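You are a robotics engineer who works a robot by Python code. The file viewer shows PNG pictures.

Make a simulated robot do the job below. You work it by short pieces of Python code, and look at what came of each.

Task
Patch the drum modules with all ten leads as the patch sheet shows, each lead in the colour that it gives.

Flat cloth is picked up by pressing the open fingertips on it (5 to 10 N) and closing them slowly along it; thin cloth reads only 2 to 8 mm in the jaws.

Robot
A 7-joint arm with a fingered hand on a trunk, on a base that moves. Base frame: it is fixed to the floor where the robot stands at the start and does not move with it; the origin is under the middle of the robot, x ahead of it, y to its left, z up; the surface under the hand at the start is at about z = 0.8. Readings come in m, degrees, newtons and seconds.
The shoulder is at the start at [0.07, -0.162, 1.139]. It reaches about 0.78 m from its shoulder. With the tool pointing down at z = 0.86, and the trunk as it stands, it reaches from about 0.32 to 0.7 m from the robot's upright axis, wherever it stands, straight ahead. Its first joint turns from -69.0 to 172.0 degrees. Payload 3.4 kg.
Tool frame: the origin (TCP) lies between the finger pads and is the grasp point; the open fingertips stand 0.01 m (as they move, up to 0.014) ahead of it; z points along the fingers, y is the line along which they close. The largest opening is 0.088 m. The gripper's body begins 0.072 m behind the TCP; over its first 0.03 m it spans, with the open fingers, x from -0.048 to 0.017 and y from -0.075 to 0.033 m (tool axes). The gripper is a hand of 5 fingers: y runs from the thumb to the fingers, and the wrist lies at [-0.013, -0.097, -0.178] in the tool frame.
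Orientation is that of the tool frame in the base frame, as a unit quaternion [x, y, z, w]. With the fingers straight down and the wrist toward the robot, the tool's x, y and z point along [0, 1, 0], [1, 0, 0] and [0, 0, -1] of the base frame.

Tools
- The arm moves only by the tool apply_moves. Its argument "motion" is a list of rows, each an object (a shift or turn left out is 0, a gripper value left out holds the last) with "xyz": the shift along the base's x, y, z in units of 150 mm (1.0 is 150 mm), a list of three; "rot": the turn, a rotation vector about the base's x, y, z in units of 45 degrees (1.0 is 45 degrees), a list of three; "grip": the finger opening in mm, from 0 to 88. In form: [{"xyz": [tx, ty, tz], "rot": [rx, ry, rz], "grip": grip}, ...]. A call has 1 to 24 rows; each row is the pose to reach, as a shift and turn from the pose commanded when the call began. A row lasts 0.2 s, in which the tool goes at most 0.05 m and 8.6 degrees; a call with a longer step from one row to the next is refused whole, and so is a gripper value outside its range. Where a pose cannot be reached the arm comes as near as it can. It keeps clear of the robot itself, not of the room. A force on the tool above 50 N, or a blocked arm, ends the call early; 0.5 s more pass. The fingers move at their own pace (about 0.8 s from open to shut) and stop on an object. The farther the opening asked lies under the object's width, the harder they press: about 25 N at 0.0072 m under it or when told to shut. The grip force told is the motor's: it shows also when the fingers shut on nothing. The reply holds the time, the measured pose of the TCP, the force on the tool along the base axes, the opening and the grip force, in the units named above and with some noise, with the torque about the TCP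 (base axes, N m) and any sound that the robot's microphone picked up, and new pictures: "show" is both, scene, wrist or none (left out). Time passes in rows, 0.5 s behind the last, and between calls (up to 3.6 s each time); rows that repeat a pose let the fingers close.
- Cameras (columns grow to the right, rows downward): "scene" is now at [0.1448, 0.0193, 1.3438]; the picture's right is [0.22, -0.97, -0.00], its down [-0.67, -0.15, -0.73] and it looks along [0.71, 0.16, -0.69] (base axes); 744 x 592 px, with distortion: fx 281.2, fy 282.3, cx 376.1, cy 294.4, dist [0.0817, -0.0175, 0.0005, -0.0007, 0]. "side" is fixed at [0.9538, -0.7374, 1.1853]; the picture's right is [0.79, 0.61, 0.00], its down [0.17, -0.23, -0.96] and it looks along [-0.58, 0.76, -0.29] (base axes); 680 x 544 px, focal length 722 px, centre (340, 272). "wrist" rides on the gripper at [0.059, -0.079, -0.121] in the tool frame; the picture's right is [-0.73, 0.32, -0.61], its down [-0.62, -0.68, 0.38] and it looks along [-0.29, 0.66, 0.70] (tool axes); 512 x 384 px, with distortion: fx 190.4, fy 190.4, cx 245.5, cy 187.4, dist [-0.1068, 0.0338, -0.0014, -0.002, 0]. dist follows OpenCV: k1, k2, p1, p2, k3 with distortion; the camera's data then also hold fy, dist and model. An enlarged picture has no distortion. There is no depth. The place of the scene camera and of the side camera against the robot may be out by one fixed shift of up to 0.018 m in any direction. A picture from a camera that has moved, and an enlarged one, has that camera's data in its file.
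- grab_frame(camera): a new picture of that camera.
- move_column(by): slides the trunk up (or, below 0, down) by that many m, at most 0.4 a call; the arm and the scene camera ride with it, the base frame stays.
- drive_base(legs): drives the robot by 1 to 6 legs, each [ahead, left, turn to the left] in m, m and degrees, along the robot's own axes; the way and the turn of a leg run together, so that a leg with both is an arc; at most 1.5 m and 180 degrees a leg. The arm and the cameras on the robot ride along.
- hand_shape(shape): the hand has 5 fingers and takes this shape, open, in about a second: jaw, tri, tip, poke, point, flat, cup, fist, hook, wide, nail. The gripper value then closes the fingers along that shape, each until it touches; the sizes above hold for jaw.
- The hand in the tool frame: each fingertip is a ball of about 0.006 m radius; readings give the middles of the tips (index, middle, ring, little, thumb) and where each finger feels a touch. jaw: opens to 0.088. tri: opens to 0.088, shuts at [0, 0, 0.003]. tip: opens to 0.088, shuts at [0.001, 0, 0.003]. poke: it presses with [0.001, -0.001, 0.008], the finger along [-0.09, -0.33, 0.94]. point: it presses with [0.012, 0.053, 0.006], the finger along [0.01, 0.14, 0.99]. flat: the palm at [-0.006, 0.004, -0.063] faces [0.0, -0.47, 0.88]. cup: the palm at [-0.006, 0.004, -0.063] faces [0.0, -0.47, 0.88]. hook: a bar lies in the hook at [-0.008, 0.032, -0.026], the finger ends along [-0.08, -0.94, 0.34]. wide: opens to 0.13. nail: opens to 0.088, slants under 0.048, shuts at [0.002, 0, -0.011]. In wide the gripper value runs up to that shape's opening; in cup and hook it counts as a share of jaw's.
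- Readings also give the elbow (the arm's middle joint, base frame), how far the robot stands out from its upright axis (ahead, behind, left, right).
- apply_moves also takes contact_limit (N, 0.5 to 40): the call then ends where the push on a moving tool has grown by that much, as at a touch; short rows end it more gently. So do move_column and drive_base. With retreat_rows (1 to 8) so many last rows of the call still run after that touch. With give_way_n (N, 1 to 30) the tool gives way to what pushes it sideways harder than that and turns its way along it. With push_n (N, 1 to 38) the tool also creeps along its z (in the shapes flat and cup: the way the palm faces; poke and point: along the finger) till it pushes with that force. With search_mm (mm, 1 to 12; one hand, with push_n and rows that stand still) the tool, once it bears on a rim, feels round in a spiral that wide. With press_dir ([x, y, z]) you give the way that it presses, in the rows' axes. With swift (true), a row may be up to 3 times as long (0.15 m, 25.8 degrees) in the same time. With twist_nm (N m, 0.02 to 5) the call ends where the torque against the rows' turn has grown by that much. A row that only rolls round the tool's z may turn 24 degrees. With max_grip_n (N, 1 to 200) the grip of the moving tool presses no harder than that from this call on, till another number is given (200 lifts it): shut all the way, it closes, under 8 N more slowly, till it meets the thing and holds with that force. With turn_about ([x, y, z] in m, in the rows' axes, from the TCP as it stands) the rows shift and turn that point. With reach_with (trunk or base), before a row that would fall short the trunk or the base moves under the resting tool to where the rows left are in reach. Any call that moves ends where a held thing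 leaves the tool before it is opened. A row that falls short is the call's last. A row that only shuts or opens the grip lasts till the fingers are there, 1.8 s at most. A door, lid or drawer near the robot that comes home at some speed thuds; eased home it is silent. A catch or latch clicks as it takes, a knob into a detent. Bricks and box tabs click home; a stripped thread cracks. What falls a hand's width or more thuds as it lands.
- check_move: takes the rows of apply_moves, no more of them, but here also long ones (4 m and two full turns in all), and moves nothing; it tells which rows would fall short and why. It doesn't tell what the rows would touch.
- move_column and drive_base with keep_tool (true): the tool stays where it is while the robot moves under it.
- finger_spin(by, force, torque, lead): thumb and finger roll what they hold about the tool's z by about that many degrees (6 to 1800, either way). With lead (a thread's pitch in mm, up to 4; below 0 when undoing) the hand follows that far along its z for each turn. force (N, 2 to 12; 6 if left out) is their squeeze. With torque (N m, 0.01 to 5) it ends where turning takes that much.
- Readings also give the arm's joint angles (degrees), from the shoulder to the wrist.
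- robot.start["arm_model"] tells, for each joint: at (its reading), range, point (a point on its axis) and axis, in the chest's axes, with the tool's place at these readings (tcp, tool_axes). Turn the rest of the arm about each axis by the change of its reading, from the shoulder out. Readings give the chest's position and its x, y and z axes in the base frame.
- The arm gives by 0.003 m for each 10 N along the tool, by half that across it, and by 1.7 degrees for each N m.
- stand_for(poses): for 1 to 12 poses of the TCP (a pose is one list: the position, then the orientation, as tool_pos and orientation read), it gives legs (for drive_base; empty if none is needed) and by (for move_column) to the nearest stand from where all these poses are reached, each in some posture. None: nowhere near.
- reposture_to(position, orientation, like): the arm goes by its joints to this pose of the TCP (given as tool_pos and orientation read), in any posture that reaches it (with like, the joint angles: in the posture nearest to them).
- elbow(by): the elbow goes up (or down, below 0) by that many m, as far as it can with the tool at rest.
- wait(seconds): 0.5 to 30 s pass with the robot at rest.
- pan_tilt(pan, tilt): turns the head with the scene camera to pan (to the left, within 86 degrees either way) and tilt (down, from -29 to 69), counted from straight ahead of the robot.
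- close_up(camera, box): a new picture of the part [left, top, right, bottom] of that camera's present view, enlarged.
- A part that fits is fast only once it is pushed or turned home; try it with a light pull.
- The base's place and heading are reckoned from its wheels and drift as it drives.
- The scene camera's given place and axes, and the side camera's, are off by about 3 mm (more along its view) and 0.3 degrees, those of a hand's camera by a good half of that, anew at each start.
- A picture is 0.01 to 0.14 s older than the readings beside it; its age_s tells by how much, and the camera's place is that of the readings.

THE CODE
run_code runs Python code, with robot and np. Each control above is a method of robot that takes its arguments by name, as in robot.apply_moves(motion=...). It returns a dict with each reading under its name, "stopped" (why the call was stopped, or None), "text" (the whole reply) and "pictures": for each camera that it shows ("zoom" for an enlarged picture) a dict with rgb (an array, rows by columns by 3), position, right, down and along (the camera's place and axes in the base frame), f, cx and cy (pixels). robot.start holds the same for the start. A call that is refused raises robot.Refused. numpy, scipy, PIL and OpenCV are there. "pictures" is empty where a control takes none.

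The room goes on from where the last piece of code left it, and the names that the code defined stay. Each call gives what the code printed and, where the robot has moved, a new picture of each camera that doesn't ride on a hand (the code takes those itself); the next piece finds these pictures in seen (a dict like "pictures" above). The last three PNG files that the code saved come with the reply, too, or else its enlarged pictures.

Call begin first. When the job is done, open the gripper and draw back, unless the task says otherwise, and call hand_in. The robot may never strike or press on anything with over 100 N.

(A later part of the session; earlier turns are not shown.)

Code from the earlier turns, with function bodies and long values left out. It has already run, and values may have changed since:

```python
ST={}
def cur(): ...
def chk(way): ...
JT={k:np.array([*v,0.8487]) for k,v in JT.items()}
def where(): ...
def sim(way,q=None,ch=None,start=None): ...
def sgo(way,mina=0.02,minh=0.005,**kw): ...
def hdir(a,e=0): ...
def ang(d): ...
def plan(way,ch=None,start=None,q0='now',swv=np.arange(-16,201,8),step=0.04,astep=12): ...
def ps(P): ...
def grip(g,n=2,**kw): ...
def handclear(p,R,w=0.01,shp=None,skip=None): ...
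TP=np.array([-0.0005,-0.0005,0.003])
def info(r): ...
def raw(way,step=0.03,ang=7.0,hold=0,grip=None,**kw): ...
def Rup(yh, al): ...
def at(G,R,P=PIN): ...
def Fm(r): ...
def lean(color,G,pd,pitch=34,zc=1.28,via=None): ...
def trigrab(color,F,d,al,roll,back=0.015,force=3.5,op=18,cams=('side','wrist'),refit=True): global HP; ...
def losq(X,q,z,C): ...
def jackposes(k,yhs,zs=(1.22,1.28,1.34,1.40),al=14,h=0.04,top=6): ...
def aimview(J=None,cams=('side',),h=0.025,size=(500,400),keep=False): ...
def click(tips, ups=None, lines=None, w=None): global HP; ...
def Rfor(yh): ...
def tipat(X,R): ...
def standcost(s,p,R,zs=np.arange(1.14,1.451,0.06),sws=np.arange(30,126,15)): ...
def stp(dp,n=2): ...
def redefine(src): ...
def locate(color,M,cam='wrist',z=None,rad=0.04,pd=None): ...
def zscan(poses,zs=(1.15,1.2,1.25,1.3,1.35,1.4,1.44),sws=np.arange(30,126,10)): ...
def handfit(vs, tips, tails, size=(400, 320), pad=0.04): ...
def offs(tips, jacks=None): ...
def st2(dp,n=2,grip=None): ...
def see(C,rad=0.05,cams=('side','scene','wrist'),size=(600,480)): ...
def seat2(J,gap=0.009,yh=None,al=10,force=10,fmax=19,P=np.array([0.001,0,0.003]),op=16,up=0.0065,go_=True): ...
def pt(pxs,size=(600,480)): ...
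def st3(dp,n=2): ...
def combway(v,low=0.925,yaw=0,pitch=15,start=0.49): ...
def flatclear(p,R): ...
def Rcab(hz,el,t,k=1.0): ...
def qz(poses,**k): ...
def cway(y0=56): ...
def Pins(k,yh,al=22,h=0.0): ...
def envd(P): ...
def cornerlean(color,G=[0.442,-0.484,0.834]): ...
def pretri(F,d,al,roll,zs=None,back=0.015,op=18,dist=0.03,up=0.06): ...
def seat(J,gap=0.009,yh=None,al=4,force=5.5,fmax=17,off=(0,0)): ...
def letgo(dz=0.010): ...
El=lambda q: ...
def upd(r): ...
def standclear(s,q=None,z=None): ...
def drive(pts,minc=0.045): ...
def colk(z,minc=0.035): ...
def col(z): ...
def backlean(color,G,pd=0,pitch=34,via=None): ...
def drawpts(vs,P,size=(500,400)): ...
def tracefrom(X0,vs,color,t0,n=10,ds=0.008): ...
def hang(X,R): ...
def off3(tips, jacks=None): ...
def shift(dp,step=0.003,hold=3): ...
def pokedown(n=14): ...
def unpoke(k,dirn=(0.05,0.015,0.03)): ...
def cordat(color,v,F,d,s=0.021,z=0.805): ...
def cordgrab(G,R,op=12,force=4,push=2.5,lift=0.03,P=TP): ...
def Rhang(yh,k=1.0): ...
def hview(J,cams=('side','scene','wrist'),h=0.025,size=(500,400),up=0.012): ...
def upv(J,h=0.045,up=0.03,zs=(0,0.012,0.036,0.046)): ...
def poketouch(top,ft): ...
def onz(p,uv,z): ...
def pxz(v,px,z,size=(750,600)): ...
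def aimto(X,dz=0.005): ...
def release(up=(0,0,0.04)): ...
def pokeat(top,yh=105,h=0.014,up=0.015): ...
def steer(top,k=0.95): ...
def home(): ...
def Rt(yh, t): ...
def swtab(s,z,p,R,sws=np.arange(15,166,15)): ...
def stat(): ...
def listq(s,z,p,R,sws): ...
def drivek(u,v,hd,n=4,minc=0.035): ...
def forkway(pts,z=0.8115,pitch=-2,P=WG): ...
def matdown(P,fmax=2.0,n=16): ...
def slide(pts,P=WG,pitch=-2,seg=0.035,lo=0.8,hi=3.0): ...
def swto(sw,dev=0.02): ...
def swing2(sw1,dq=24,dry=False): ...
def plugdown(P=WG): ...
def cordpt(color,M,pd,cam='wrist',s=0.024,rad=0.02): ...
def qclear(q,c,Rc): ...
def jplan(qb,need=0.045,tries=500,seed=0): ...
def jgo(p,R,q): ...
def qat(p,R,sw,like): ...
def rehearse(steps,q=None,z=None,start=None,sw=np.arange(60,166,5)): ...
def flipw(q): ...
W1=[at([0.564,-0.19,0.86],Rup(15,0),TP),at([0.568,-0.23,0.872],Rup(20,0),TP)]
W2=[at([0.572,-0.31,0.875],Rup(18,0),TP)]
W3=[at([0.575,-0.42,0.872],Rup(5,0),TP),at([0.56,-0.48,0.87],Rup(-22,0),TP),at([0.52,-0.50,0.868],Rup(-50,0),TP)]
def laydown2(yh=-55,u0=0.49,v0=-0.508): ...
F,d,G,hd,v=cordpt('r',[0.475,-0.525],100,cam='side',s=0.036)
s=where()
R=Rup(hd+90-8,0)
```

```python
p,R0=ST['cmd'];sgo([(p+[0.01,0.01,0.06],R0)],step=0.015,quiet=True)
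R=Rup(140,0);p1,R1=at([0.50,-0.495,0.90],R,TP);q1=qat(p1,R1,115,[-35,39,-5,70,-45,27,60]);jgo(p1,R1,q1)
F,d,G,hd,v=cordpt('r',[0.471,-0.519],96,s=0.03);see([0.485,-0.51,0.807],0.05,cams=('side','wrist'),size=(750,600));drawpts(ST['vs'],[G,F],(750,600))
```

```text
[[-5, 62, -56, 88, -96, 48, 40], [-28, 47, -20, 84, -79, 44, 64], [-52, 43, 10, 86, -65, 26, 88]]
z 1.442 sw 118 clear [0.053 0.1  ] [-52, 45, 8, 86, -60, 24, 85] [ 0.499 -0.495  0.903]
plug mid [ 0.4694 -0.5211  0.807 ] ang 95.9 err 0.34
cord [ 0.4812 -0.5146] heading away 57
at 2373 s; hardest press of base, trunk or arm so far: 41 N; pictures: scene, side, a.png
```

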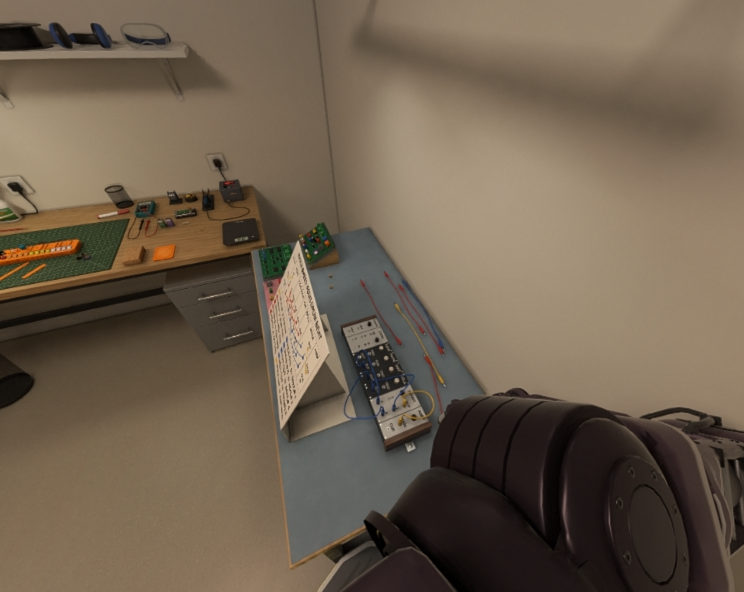

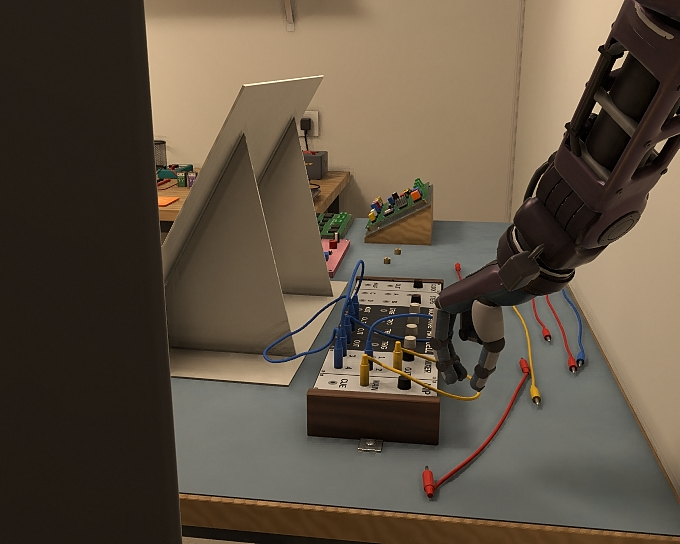

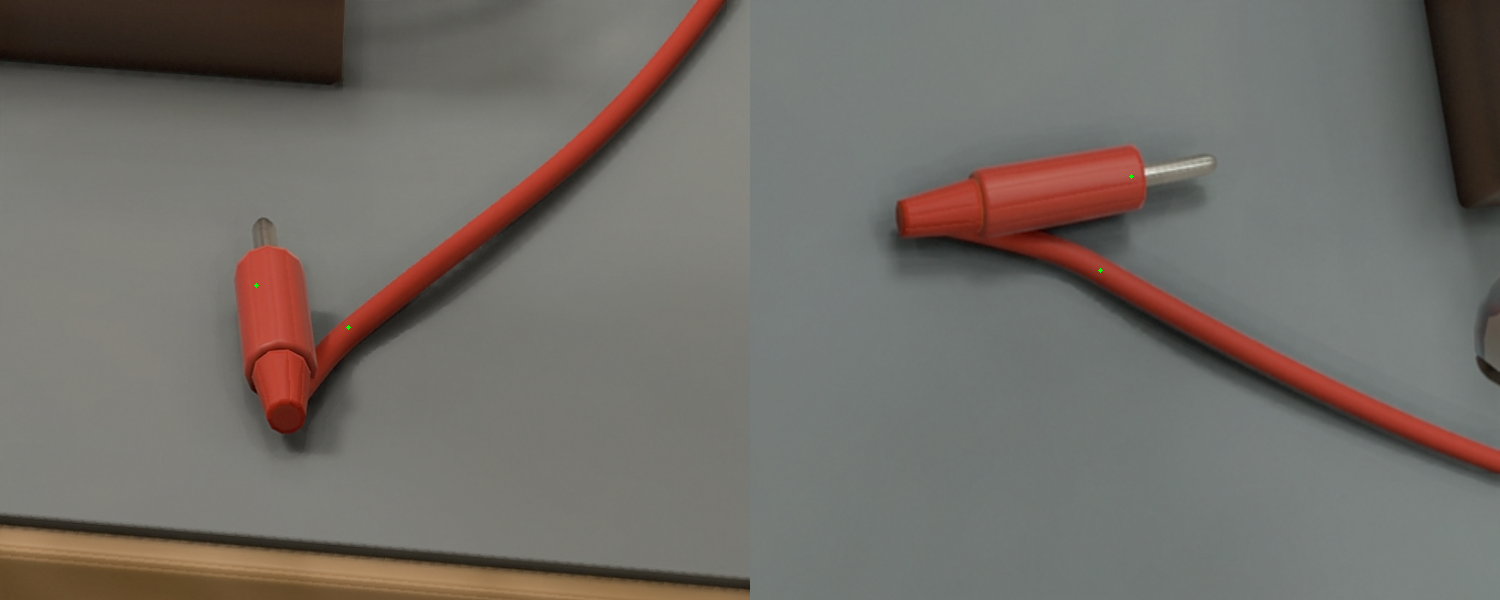

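```python
R=Rup(140,0);G0=G+0.027*hdir(56);print(handclear(*at(np.r_[G0[:2],0.812],R,TP),0.010,'tri'))
sgo([at(np.r_[G0[:2],0.84],R,TP),at(np.r_[G0[:2],0.8135],R,TP)],step=0.008,quiet=True,minh=-0.003,grip=10,hold=1,contact_limit=4)
r=raw([at(np.r_[G[:2],0.8125],R,TP)],step=0.003,hold=2,contact_limit=4);info(r)
see([0.48,-0.515,0.81],0.045,cams=('side','wrist'),size=(750,600))
```

```text
[(3.0, 'mat', [0, -12, 3]), (13.0, 'cheek', [-26, 22, -40]), (16.1, 'case', [-9, 30, -23])]
w 0.0104 g 0.0 F [0.  0.2 1. ] tips [[6.6, 11.3, 2.9], [-6.2, 10.7, 3.3], [-0.1, -11.0, 2.2]] touch [None, None, None]
at 2380 s; hardest press of base, trunk or arm so far: 41 N; pictures: scene, side, a.png
```

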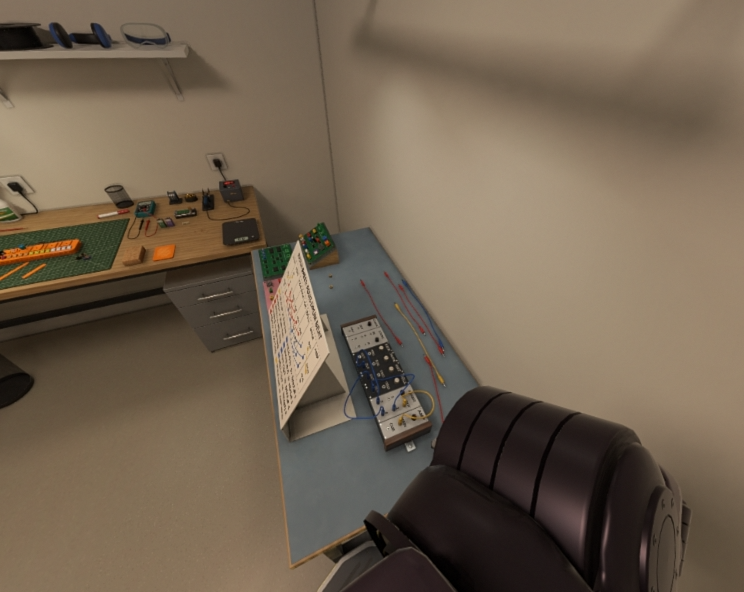

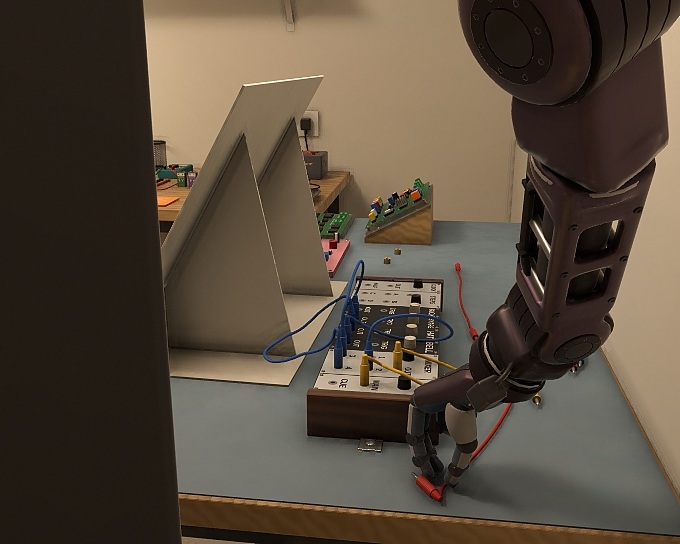

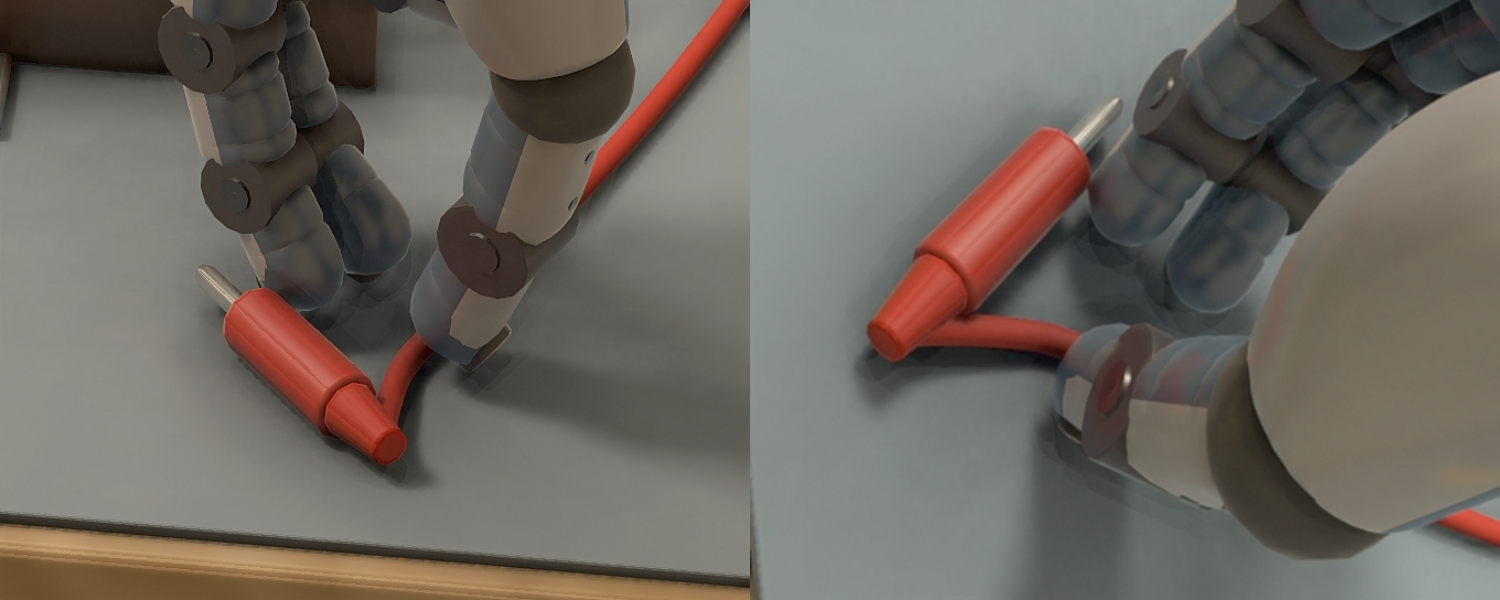

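```python
def pinchhere(force=6,push=3,lift=0.025):
    p,R=ST['cmd'];X=p+R@TP;r=raw([at([X[0],X[1],0.802],R,TP)],step=0.0012,contact_limit=2.5);print('touch',(cur()[0]+R@TP).round(4),bool(r['stopped']))
    r=grip(0,6,max_grip_n=force,push_n=push,press_dir=[0,0,-1]);info(r)
    p,R=cur();r=raw([(p+[0,0,lift],R)],step=0.006,hold=1);info(r)
shift(-0.003*hdir(140));pinchhere()
p,R_=cur();see(p+[0,-0.01,-0.015],0.05,cams=('side','wrist'),size=(750,600))
```

```text
touch [ 0.4838 -0.5175  0.8092] True
w 0.0000 g 6.0 F [-0.2 -0.7  1.9] tips [[7.0, 0.2, 3.1], [-7.9, -0.4, 3.5], [-0.9, -3.0, 1.6]] touch [None, None, None]  
w 0.0000 g 6.4 F [-1.3 -0.8 -0.1] tips [[7.3, 1.6, 2.9], [-7.4, 0.4, 3.4], [0.2, -1.3, 1.8]] touch [None, None, None]
at 2386 s; hardest press of base, trunk or arm so far: 41 N; pictures: scene, side, a.png
```

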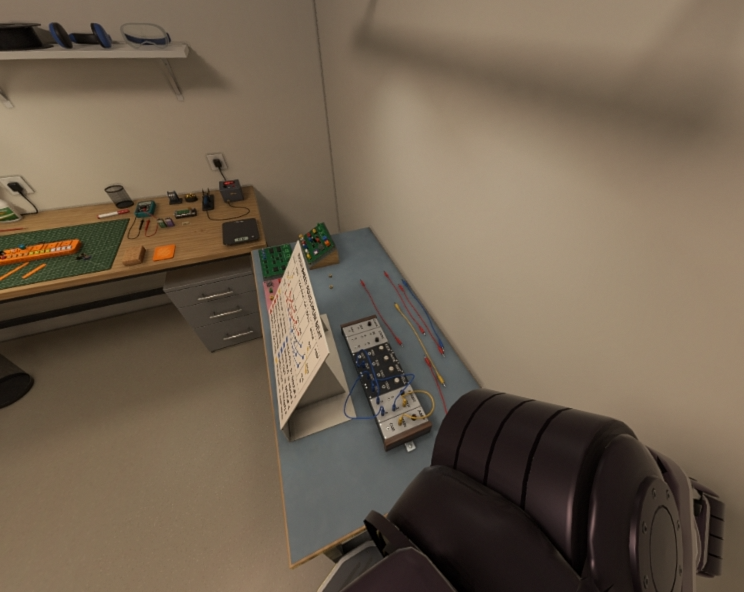

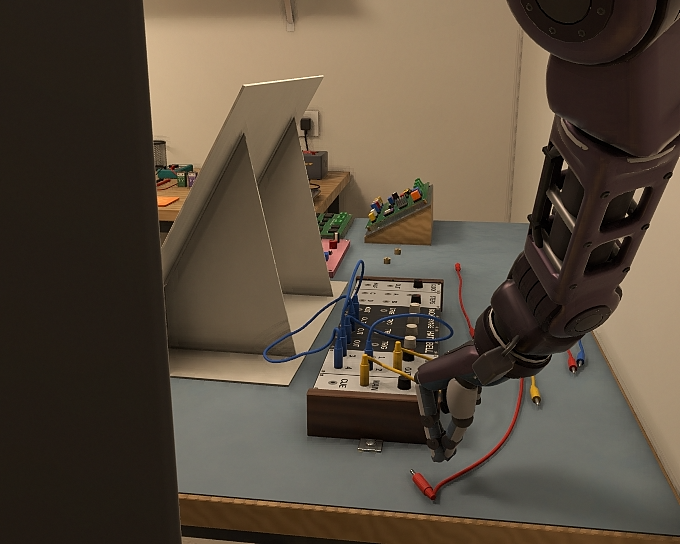

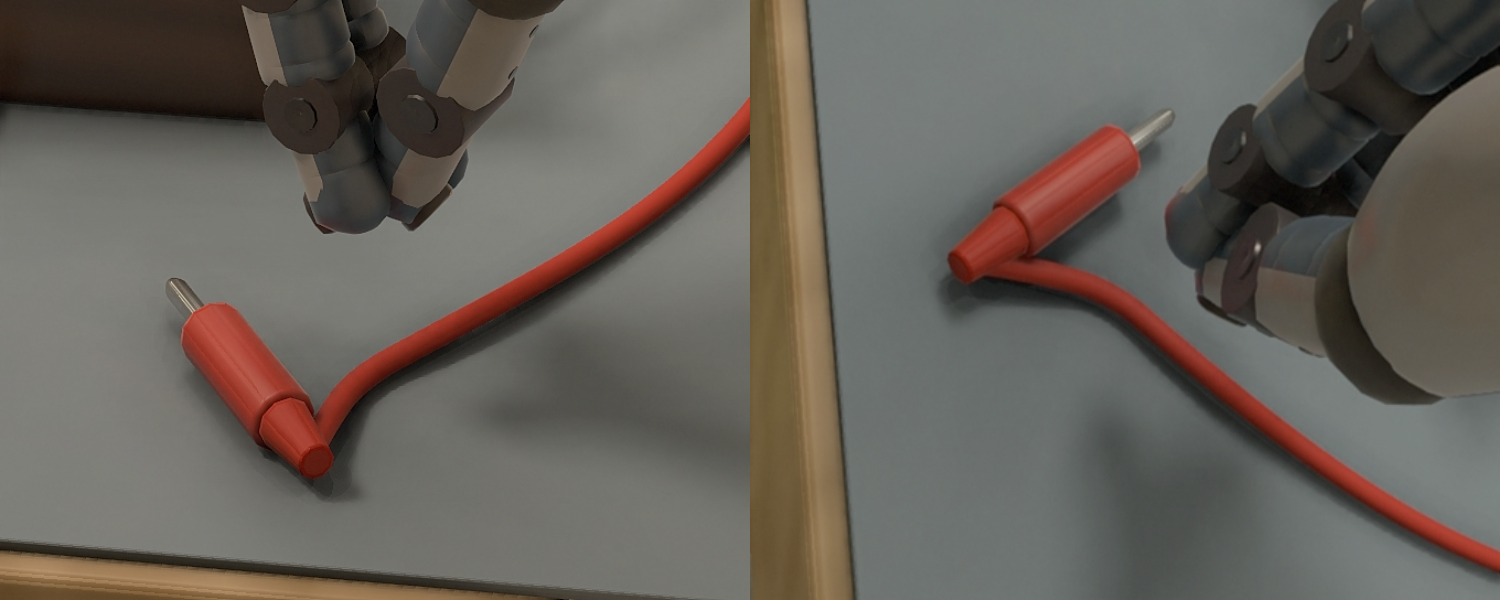

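```python
vw=ST['vs'][1];P_=[pxz(vw,(x-750,y),0.8045) for x,y in [(1000,268),(1095,287),(1150,327),(1200,372)]];print(np.round(P_,4))
G=0.6*P_[1]+0.4*P_[2];hd=ang(P_[3]-P_[1]);print(G,hd)
R=Rup(hd+92,0);grip(12,3);cordgrab(G,R,force=5,push=4.5,lift=0.02)
p,R_=cur();see(p+[0,-0.01,-0.01],0.05,cams=('side','wrist'),size=(750,600))
```

```text
[[ 0.4746 -0.5383  0.8045]
 [ 0.479  -0.5227  0.8045]
 [ 0.4861 -0.5138  0.8045]
 [ 0.4941 -0.5056  0.8045]]
[ 0.4818 -0.5191  0.8045] 48.40596472791779
touch [ 0.4821 -0.5188  0.8101] True
w 0.0000 g 5.3 F [0.4 0.8 5. ] tips [[6.5, -1.2, 2.0], [-5.5, -0.4, 4.6], [0.3, -3.4, 4.7]] touch [None, [-7.9, 0.3, 10.9], None]  
w 0.0000 g 5.0 F [ 0.   0.2 -1. ] tips [[7.0, 0.3, 2.6], [-6.5, 1.3, 5.1], [-0.4, -3.0, 4.0]] touch [None, None, None]
at 2397 s; hardest press of base, trunk or arm so far: 41 N; pictures: scene, side, a.png
```

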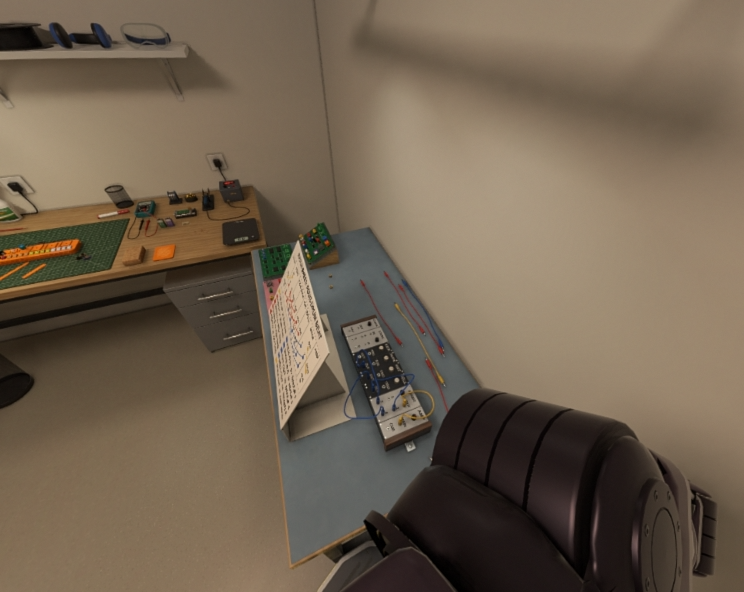

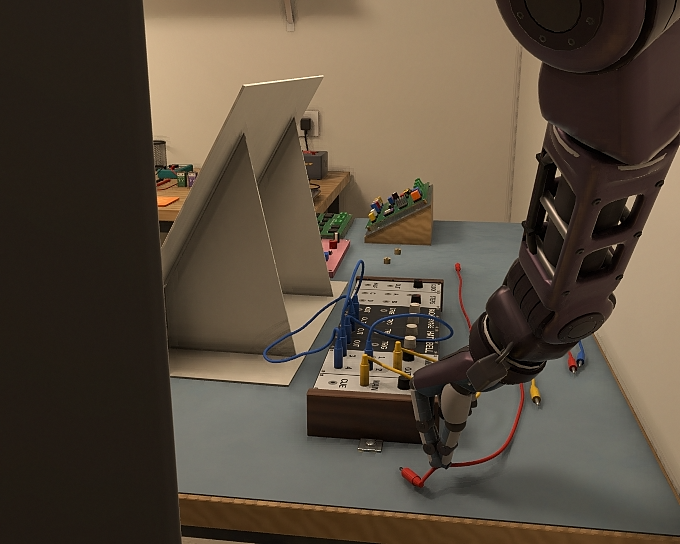

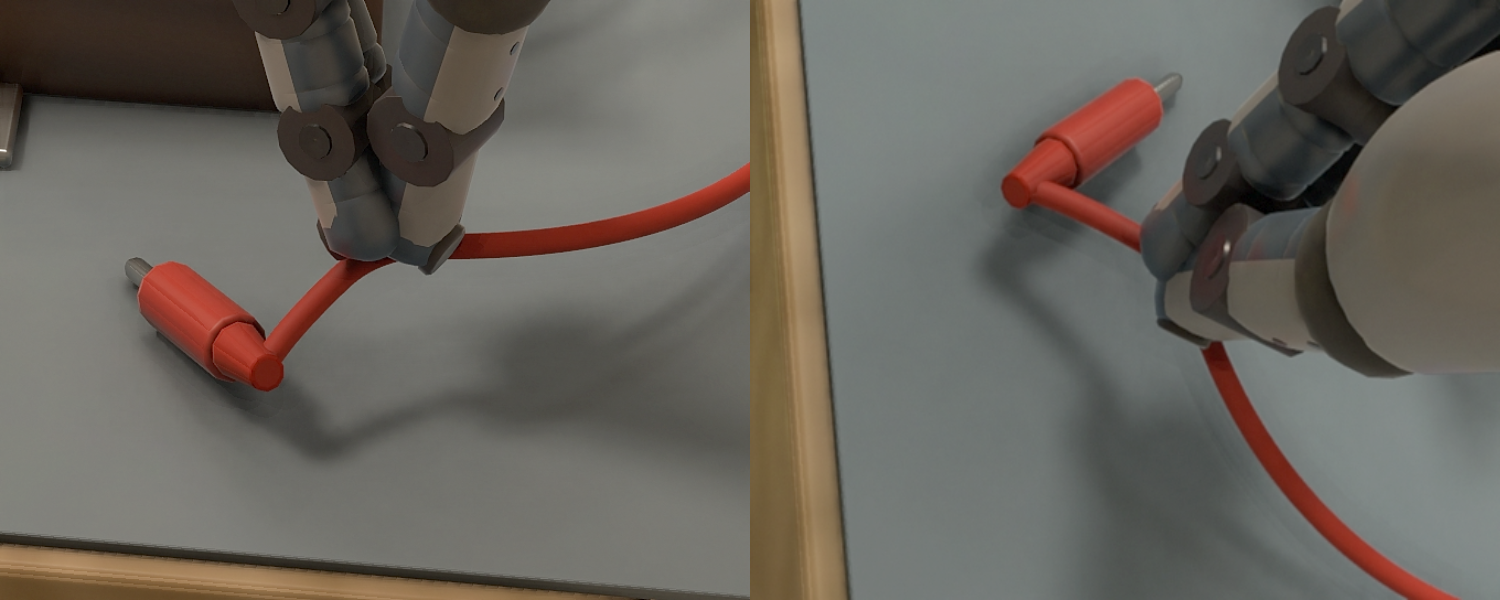

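```python
J=JT['B_T']
way=[at([0.495,-0.50,0.88],Rup(138,0),TP),at([0.51,-0.45,0.93],Rup(128,0),TP),at([0.49,-0.37,0.975],Rup(118,0),TP),at([0.435,-0.30,0.975],Rup(112,0),TP)]
print(sim(way));P=plan(way,swv=np.arange(40,140,5));print(ps(P),chk(way)[:80])
```

```text
{'q': array([  8.,  78., -59.,  94.,   5., -16.,  81.]), 'arm': 0.025, 'hand': 0.062, 'marg': 11, 'err': 0.0, 'jump': 25, 'sw': 124}
{'ok': True, 'cost': 2.1, 'arm': 0.086, 'hand': 0.061, 'self': 0.079, 'marg': 16, 'jump': 13, 'q0': array([-43.,  34.,  10.,  77., -72.,  31.,  83.]), 'q1': array([ -14.,   25.,   28.,   94., -137.,   58.,  156.])} every row is in reach
fingertips at the last pose, as now bent (base frame): [[0
at 2397 s; hardest press of base, trunk or arm so far: 41 N; pictures: scene, side
```

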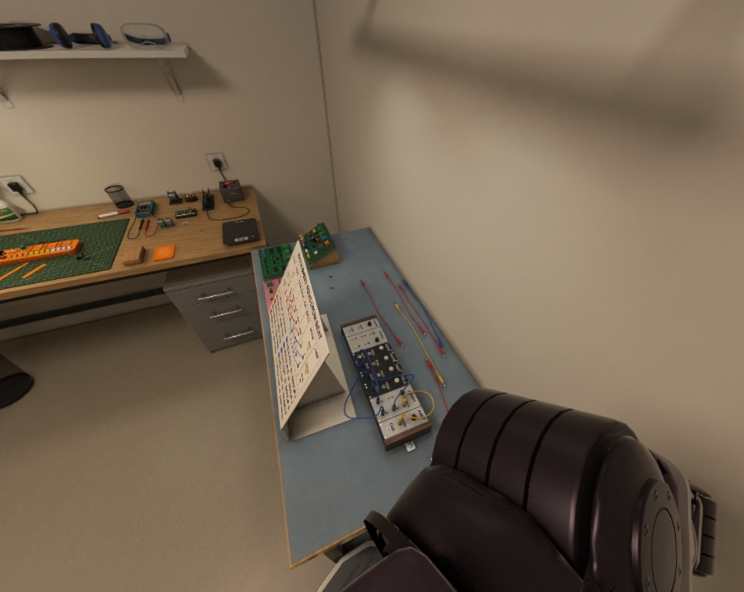

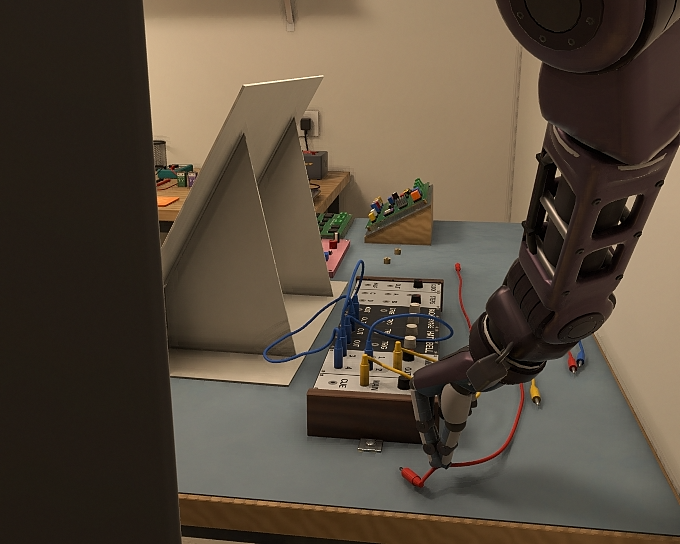

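```python
for (u1,u2,y1,y2,y3) in [(0.48,0.46,122,110,108),(0.47,0.445,125,112,108),(0.49,0.46,115,105,105),(0.48,0.45,110,100,100)]:
    way=[at([0.485,-0.505,0.88],Rup(132,0),TP),at([u1,-0.46,0.94],Rup(y1,0),TP),at([u2,-0.38,0.975],Rup(y2,0),TP),at([0.43,-0.30,0.975],Rup(y3,0),TP)];print(sim(way))
```

```text
{'q': array([ -2.,  75., -45.,  96.,  11., -22.,  74.]), 'arm': 0.023, 'hand': 0.063, 'marg': 8, 'err': 0.0, 'jump': 14, 'sw': 118}
{'q': array([ -2.,  75., -46.,  96.,  11., -22.,  75.]), 'arm': 0.024, 'hand': 0.063, 'marg': 9, 'err': 0.0, 'jump': 12, 'sw': 118}
{'q': array([ -5.,  74., -41.,  97.,  12., -25.,  75.]), 'arm': 0.022, 'hand': 0.063, 'marg': 6, 'err': 0.0, 'jump': 12, 'sw': 116}
{'q': array([ -8.,  72., -36.,  98.,  11., -30.,  77.]), 'arm': 0.024, 'hand': 0.063, 'marg': 9, 'err': 0.0, 'jump': 11, 'sw': 113}
at 2397 s; hardest press of base, trunk or arm so far: 41 N; pictures: none, as the robot has not moved
```

```python
way=[at([0.49,-0.50,0.88],Rup(136,0),TP),at([0.50,-0.455,0.935],Rup(126,0),TP),at([0.48,-0.375,0.975],Rup(116,0),TP),at([0.435,-0.295,0.975],Rup(110,0),TP)]
sgo(way,step=0.01,ang=3,hold=3);stat();p,R_=cur();see(p+[-0.01,-0.01,-0.06],0.08,size=(500,400))
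```

```text
t=2406 tcp [ 0.434  -0.2966  0.9776] F [ 0.4  0.3 -0.2] w 0.0000 g 5.2 elb [ 0.583 -0.52   1.353] q [4, 77, -53, 94, 10, -18, 76] 
z 1.441 sw 122 clear [0.06  0.151] [4, 77, -53, 94, 10, -18, 76] [ 0.434 -0.297  0.978]
at 2406 s; hardest press of base, trunk or arm so far: 41 N; pictures: scene, side, a.png
```

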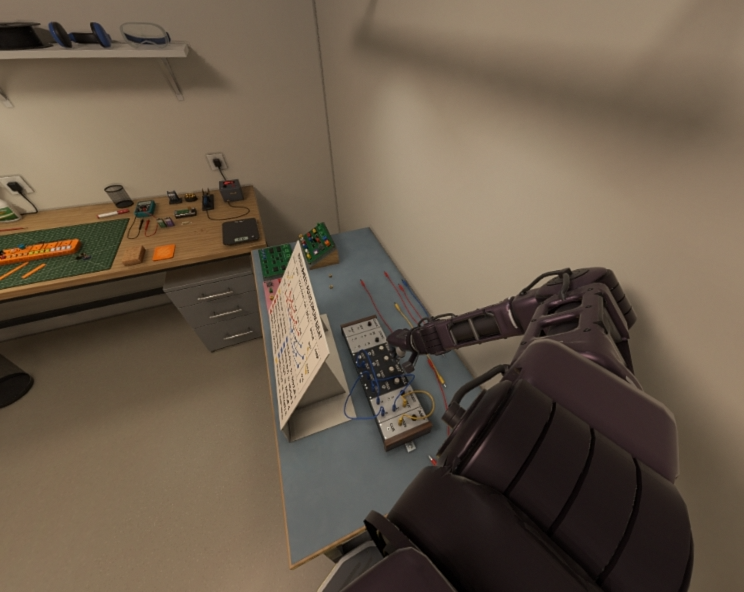

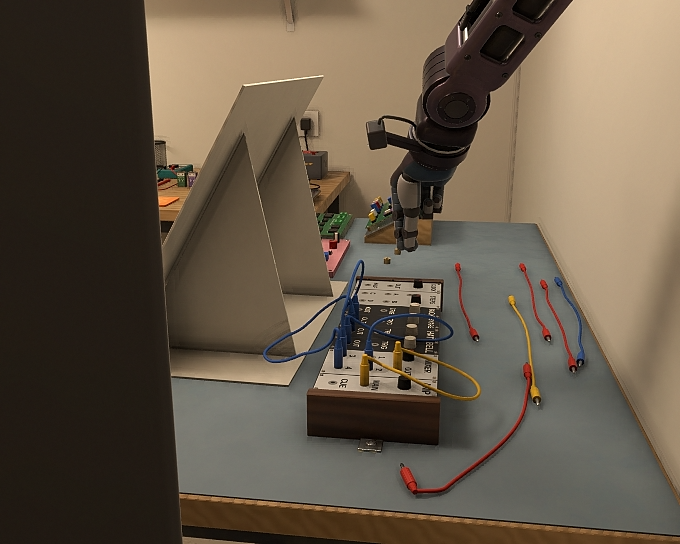

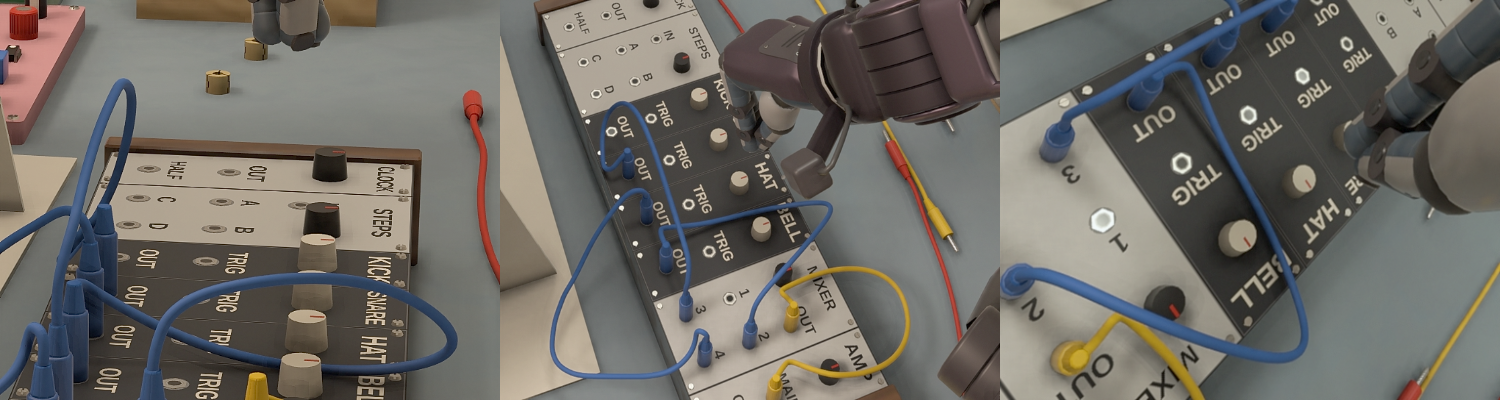

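```python
way=[at([0.47,-0.38,0.97],Rup(114,0),TP),at([0.49,-0.46,0.93],Rup(118,0),TP),at([0.485,-0.505,0.885],Rup(120,0),TP)];print(sim(way))
sgo(way,step=0.015,ang=4,hold=2,grip=12);stat();see([0.48,-0.52,0.807],0.05,cams=('side','wrist'),size=(750,600))
```

```text
{'q': array([-52.,  39.,   5.,  91., -86.,   8., 122.]), 'arm': 0.026, 'hand': 0.087, 'marg': 10, 'err': 0.0, 'jump': 15, 'sw': 119}
t=2413 tcp [ 0.4843 -0.5061  0.8883] F [ 0.2 -0.1 -0. ] w 0.0120 g 0.1 elb [ 0.601 -0.672  1.304] q [-51, 55, -14, 91, -89, -10, 140] 
z 1.440 sw 144 clear [0.041 0.087] [-51, 55, -14, 91, -89, -10, 140] [ 0.484 -0.506  0.888]
at 2413 s; hardest press of base, trunk or arm so far: 41 N; pictures: scene, side, a.png
```

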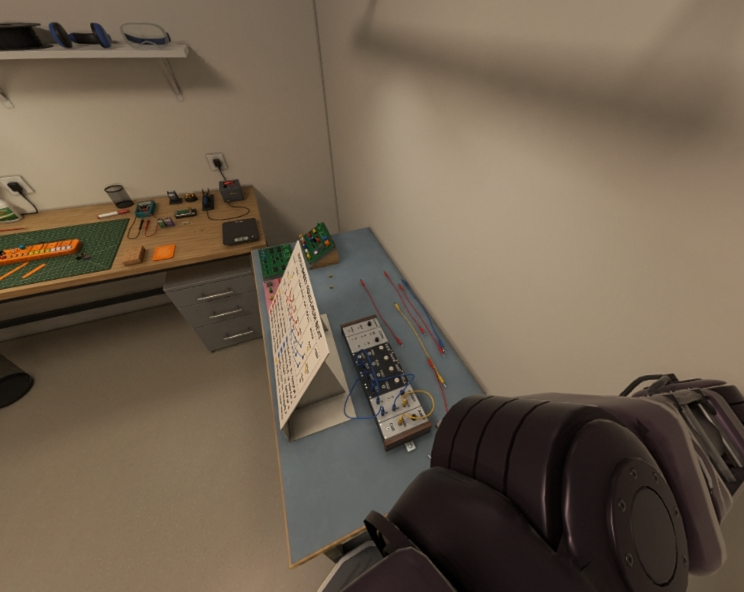

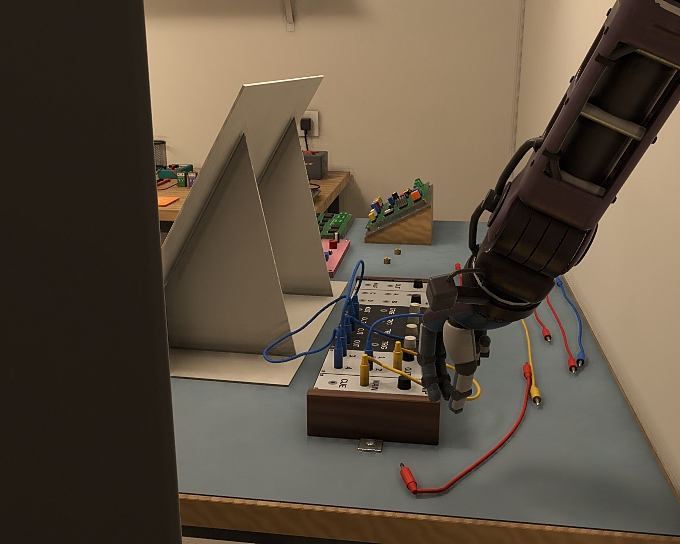

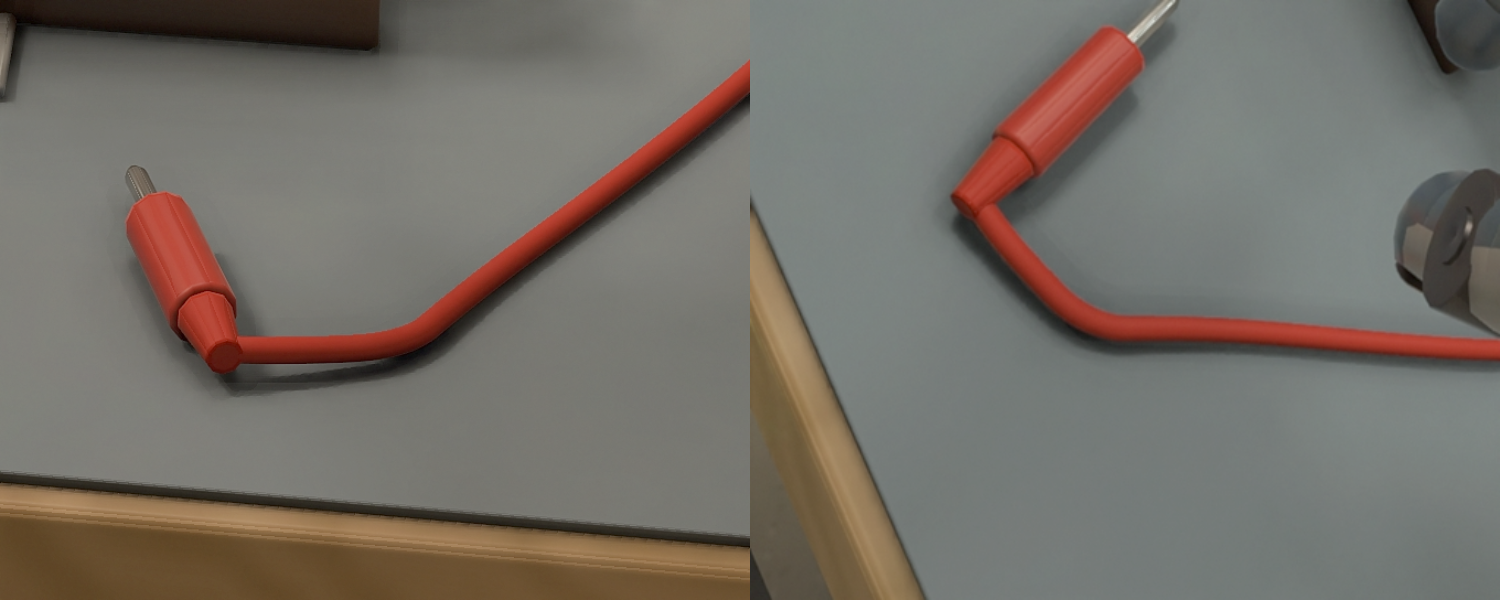

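```python
vw=ST['vs'][1];P_=np.array([pxz(vw,(x-750,y),0.8045) for x,y in [(975,195),(1108,328),(1200,329),(1300,337)]]);print(P_.round(4),np.linalg.norm(P_[1]-P_[0]))
t=(P_[3]-P_[1]);t/=np.linalg.norm(t);G=P_[1]+0.0125*t;hd=ang(t);print(G,hd)
R=Rup(hd+88,0);cordgrab(G,R,force=6,push=4,lift=0.02)
p,R_=cur();see(p+[0,-0.005,-0.005],0.03,cams=('side','wrist'),size=(750,600))
```

```text
[[ 0.4564 -0.5355  0.8045]
 [ 0.4829 -0.5259  0.8045]
 [ 0.4906 -0.513   0.8045]
 [ 0.5007 -0.498   0.8045]] 0.028211942295362613
[ 0.4896 -0.5154  0.8045] 57.44466397628472
touch [ 0.4872 -0.5171  0.8101] True
w 0.0000 g 6.2 F [0.8 0.5 4.7] tips [[7.6, -1.7, 1.8], [-5.6, 0.8, 3.8], [0.8, -3.0, 2.5]] touch [None, [-9.0, 0.8, 11.1], None]  
w 0.0000 g 5.9 F [ 0.3  0.4 -0.2] tips [[7.6, -1.7, 1.8], [-5.6, 0.8, 3.8], [0.8, -3.0, 2.5]] touch [None, None, None]
at 2422 s; hardest press of base, trunk or arm so far: 41 N; pictures: scene, side, a.png
```

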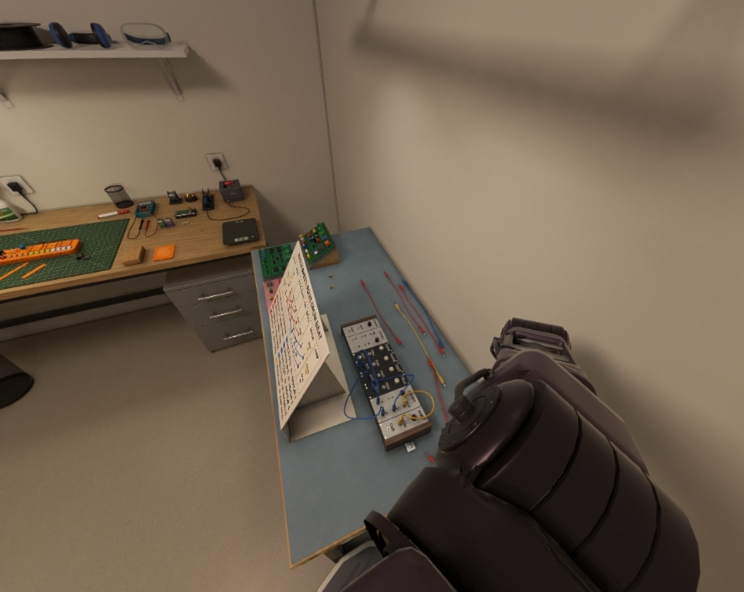

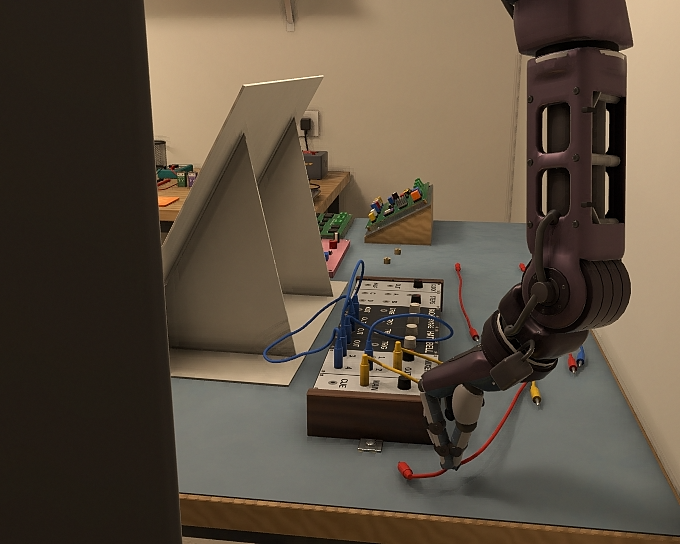

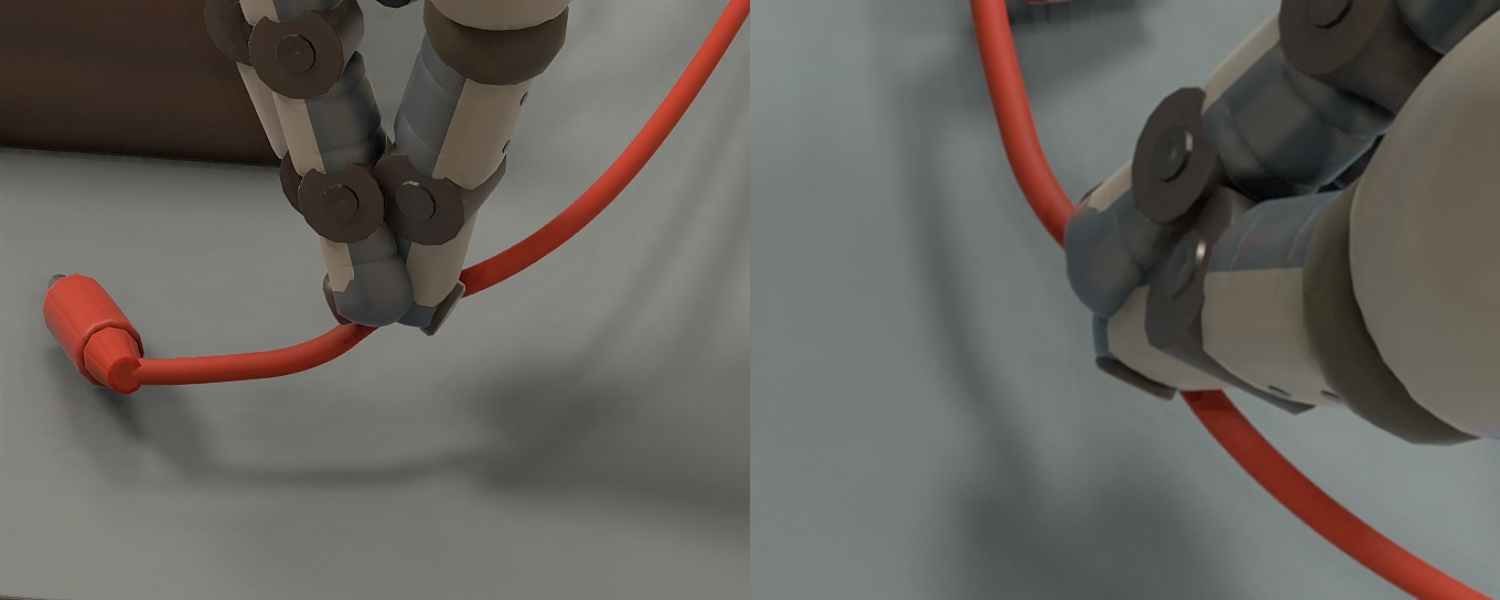

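```python
stat();way=[at([0.492,-0.505,0.87],Rup(143,0),TP),at([0.50,-0.48,0.90],Rup(138,0),TP)];print(sim(way))
sgo(way,step=0.006,ang=2,hold=2);stat();p,R_=cur();see(p+[-0.01,-0.01,-0.03],0.06,cams=('side','wrist'),size=(750,600))
way=[at([0.50,-0.44,0.945],Rup(130,0),TP),at([0.48,-0.37,0.98],Rup(122,0),TP),at([0.44,-0.29,0.98],Rup(115,0),TP)];print(sim(way),ps(plan(way,swv=np.arange(60,180,5))))
```

```text
z 1.442 sw -158 clear [0.078 0.05 ] [18, 60, -124, 67, -95, -47, 168] [ 0.488 -0.518  0.833]
{'q': array([  28.,   75., -123.,   85.,  -94.,  -40.,  166.]), 'arm': 0.068, 'hand': 0.06, 'marg': 6, 'err': 0.0, 'jump': 6, 'sw': -173}
t=2425 tcp [ 0.4981 -0.4799  0.8999] F [ 0.2 -0.3  0.4] w 0.0000 g 6.1 elb [ 0.577 -0.513  1.34 ] q [27, 74, -122, 85, -94, -40, 165] 
z 1.442 sw -173 clear [0.068 0.094] [27, 74, -122, 85, -94, -40, 165] [ 0.498 -0.48   0.9  ]
{'q': array([  57.,   79., -117.,   91.,  -26.,  -13.,  121.]), 'arm': 0.047, 'hand': 0.105, 'marg': 7, 'err': 0.0, 'jump': 16, 'sw': 138} {'ok': True, 'cost': 8.6, 'arm': 0.047, 'hand': 0.077, 'self': 0.198, 'marg': 1, 'jump': 21, 'q0': array([  14.,   80., -101.,   89.,  -96.,  -32.,  166.]), 'q1': array([  63.,   78., -124.,   91.,  -30.,  -14.,  126.])}
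at 2426 s; hardest press of base, trunk or arm so far: 41 N; pictures: scene, side, a.png
```

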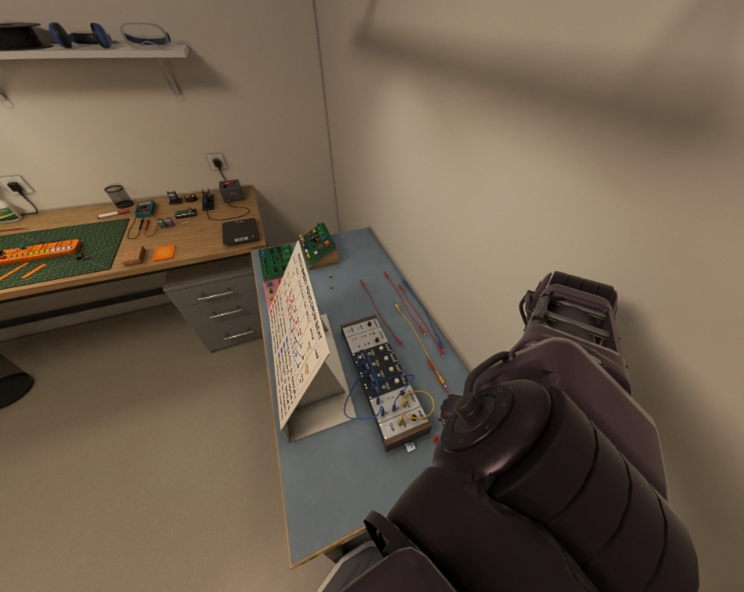

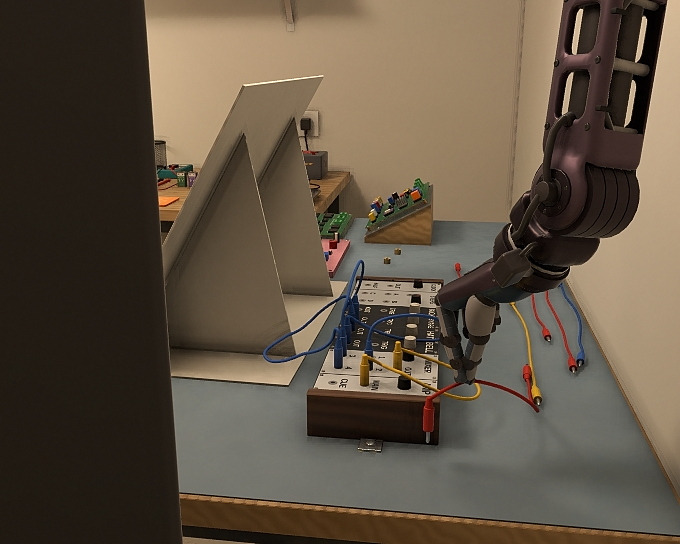

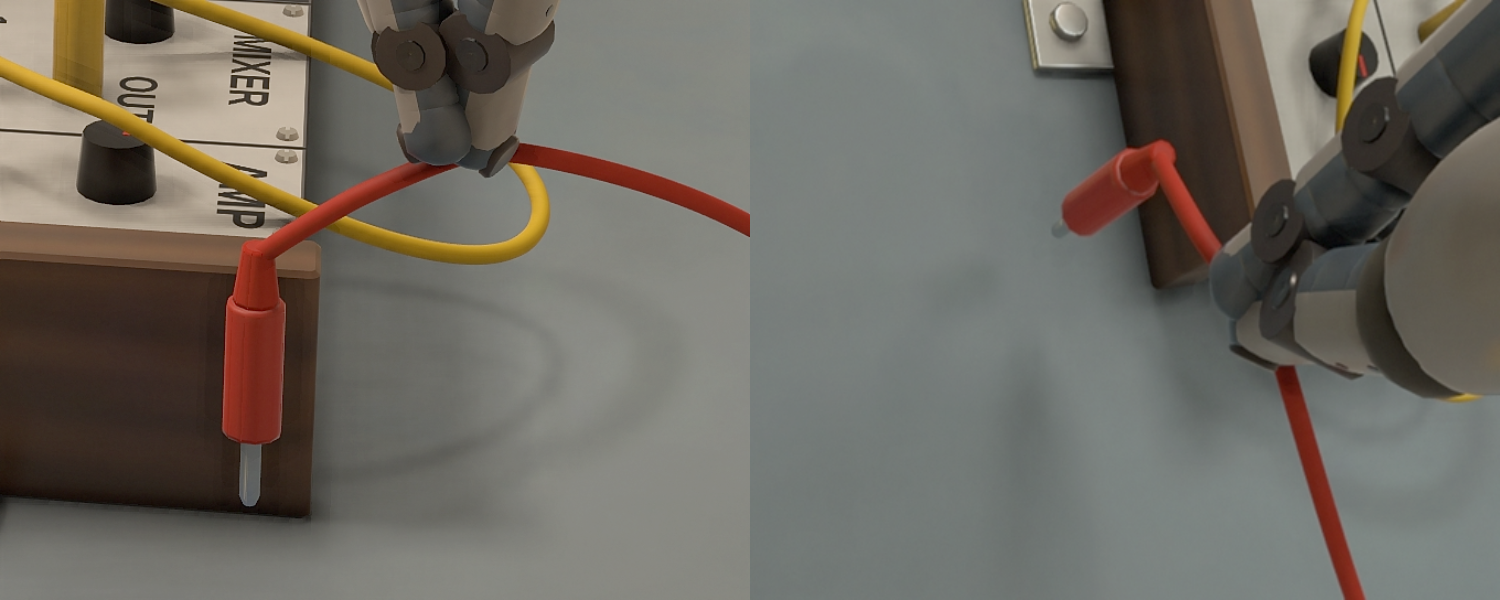

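```python
way=[at([0.505,-0.45,0.95],Rup(134,0),TP),at([0.495,-0.38,0.99],Rup(130,0),TP),at([0.445,-0.30,0.99],Rup(126,0),TP)];print(sim(way))
sgo(way,step=0.008,ang=2,hold=3);stat();p,R_=cur();see(p+[-0.02,0,-0.07],0.08,size=(500,400))
```

```text
{'q': array([  80.,   78., -144.,   91.,  -77.,  -11.,  166.]), 'arm': 0.042, 'hand': 0.1, 'marg': 0, 'err': 0.0198, 'jump': 40, 'sw': 146}
Traceback (most recent call last):
  File "code443", line 2, in <module>
    sgo(way,step=0.008,ang=2,hold=3);stat();p,R_=cur();see(p+[-0.02,0,-0.07],0.08,size=(500,400))
    ~~~^^^^^^^^^^^^^^^^^^^^^^^^^^^^^
  File "code24", line 5, in sgo
    raise RuntimeError('unsafe path %s'%s)
RuntimeError: unsafe path {'q': array([  80.,   78., -144.,   91.,  -77.,  -11.,  166.]), 'arm': 0.042, 'hand': 0.1, 'marg': 0, 'err': 0.0198, 'jump': 40, 'sw': 146}
at 2426 s; hardest press of base, trunk or arm so far: 41 N; pictures: none, as the robot has not moved
```

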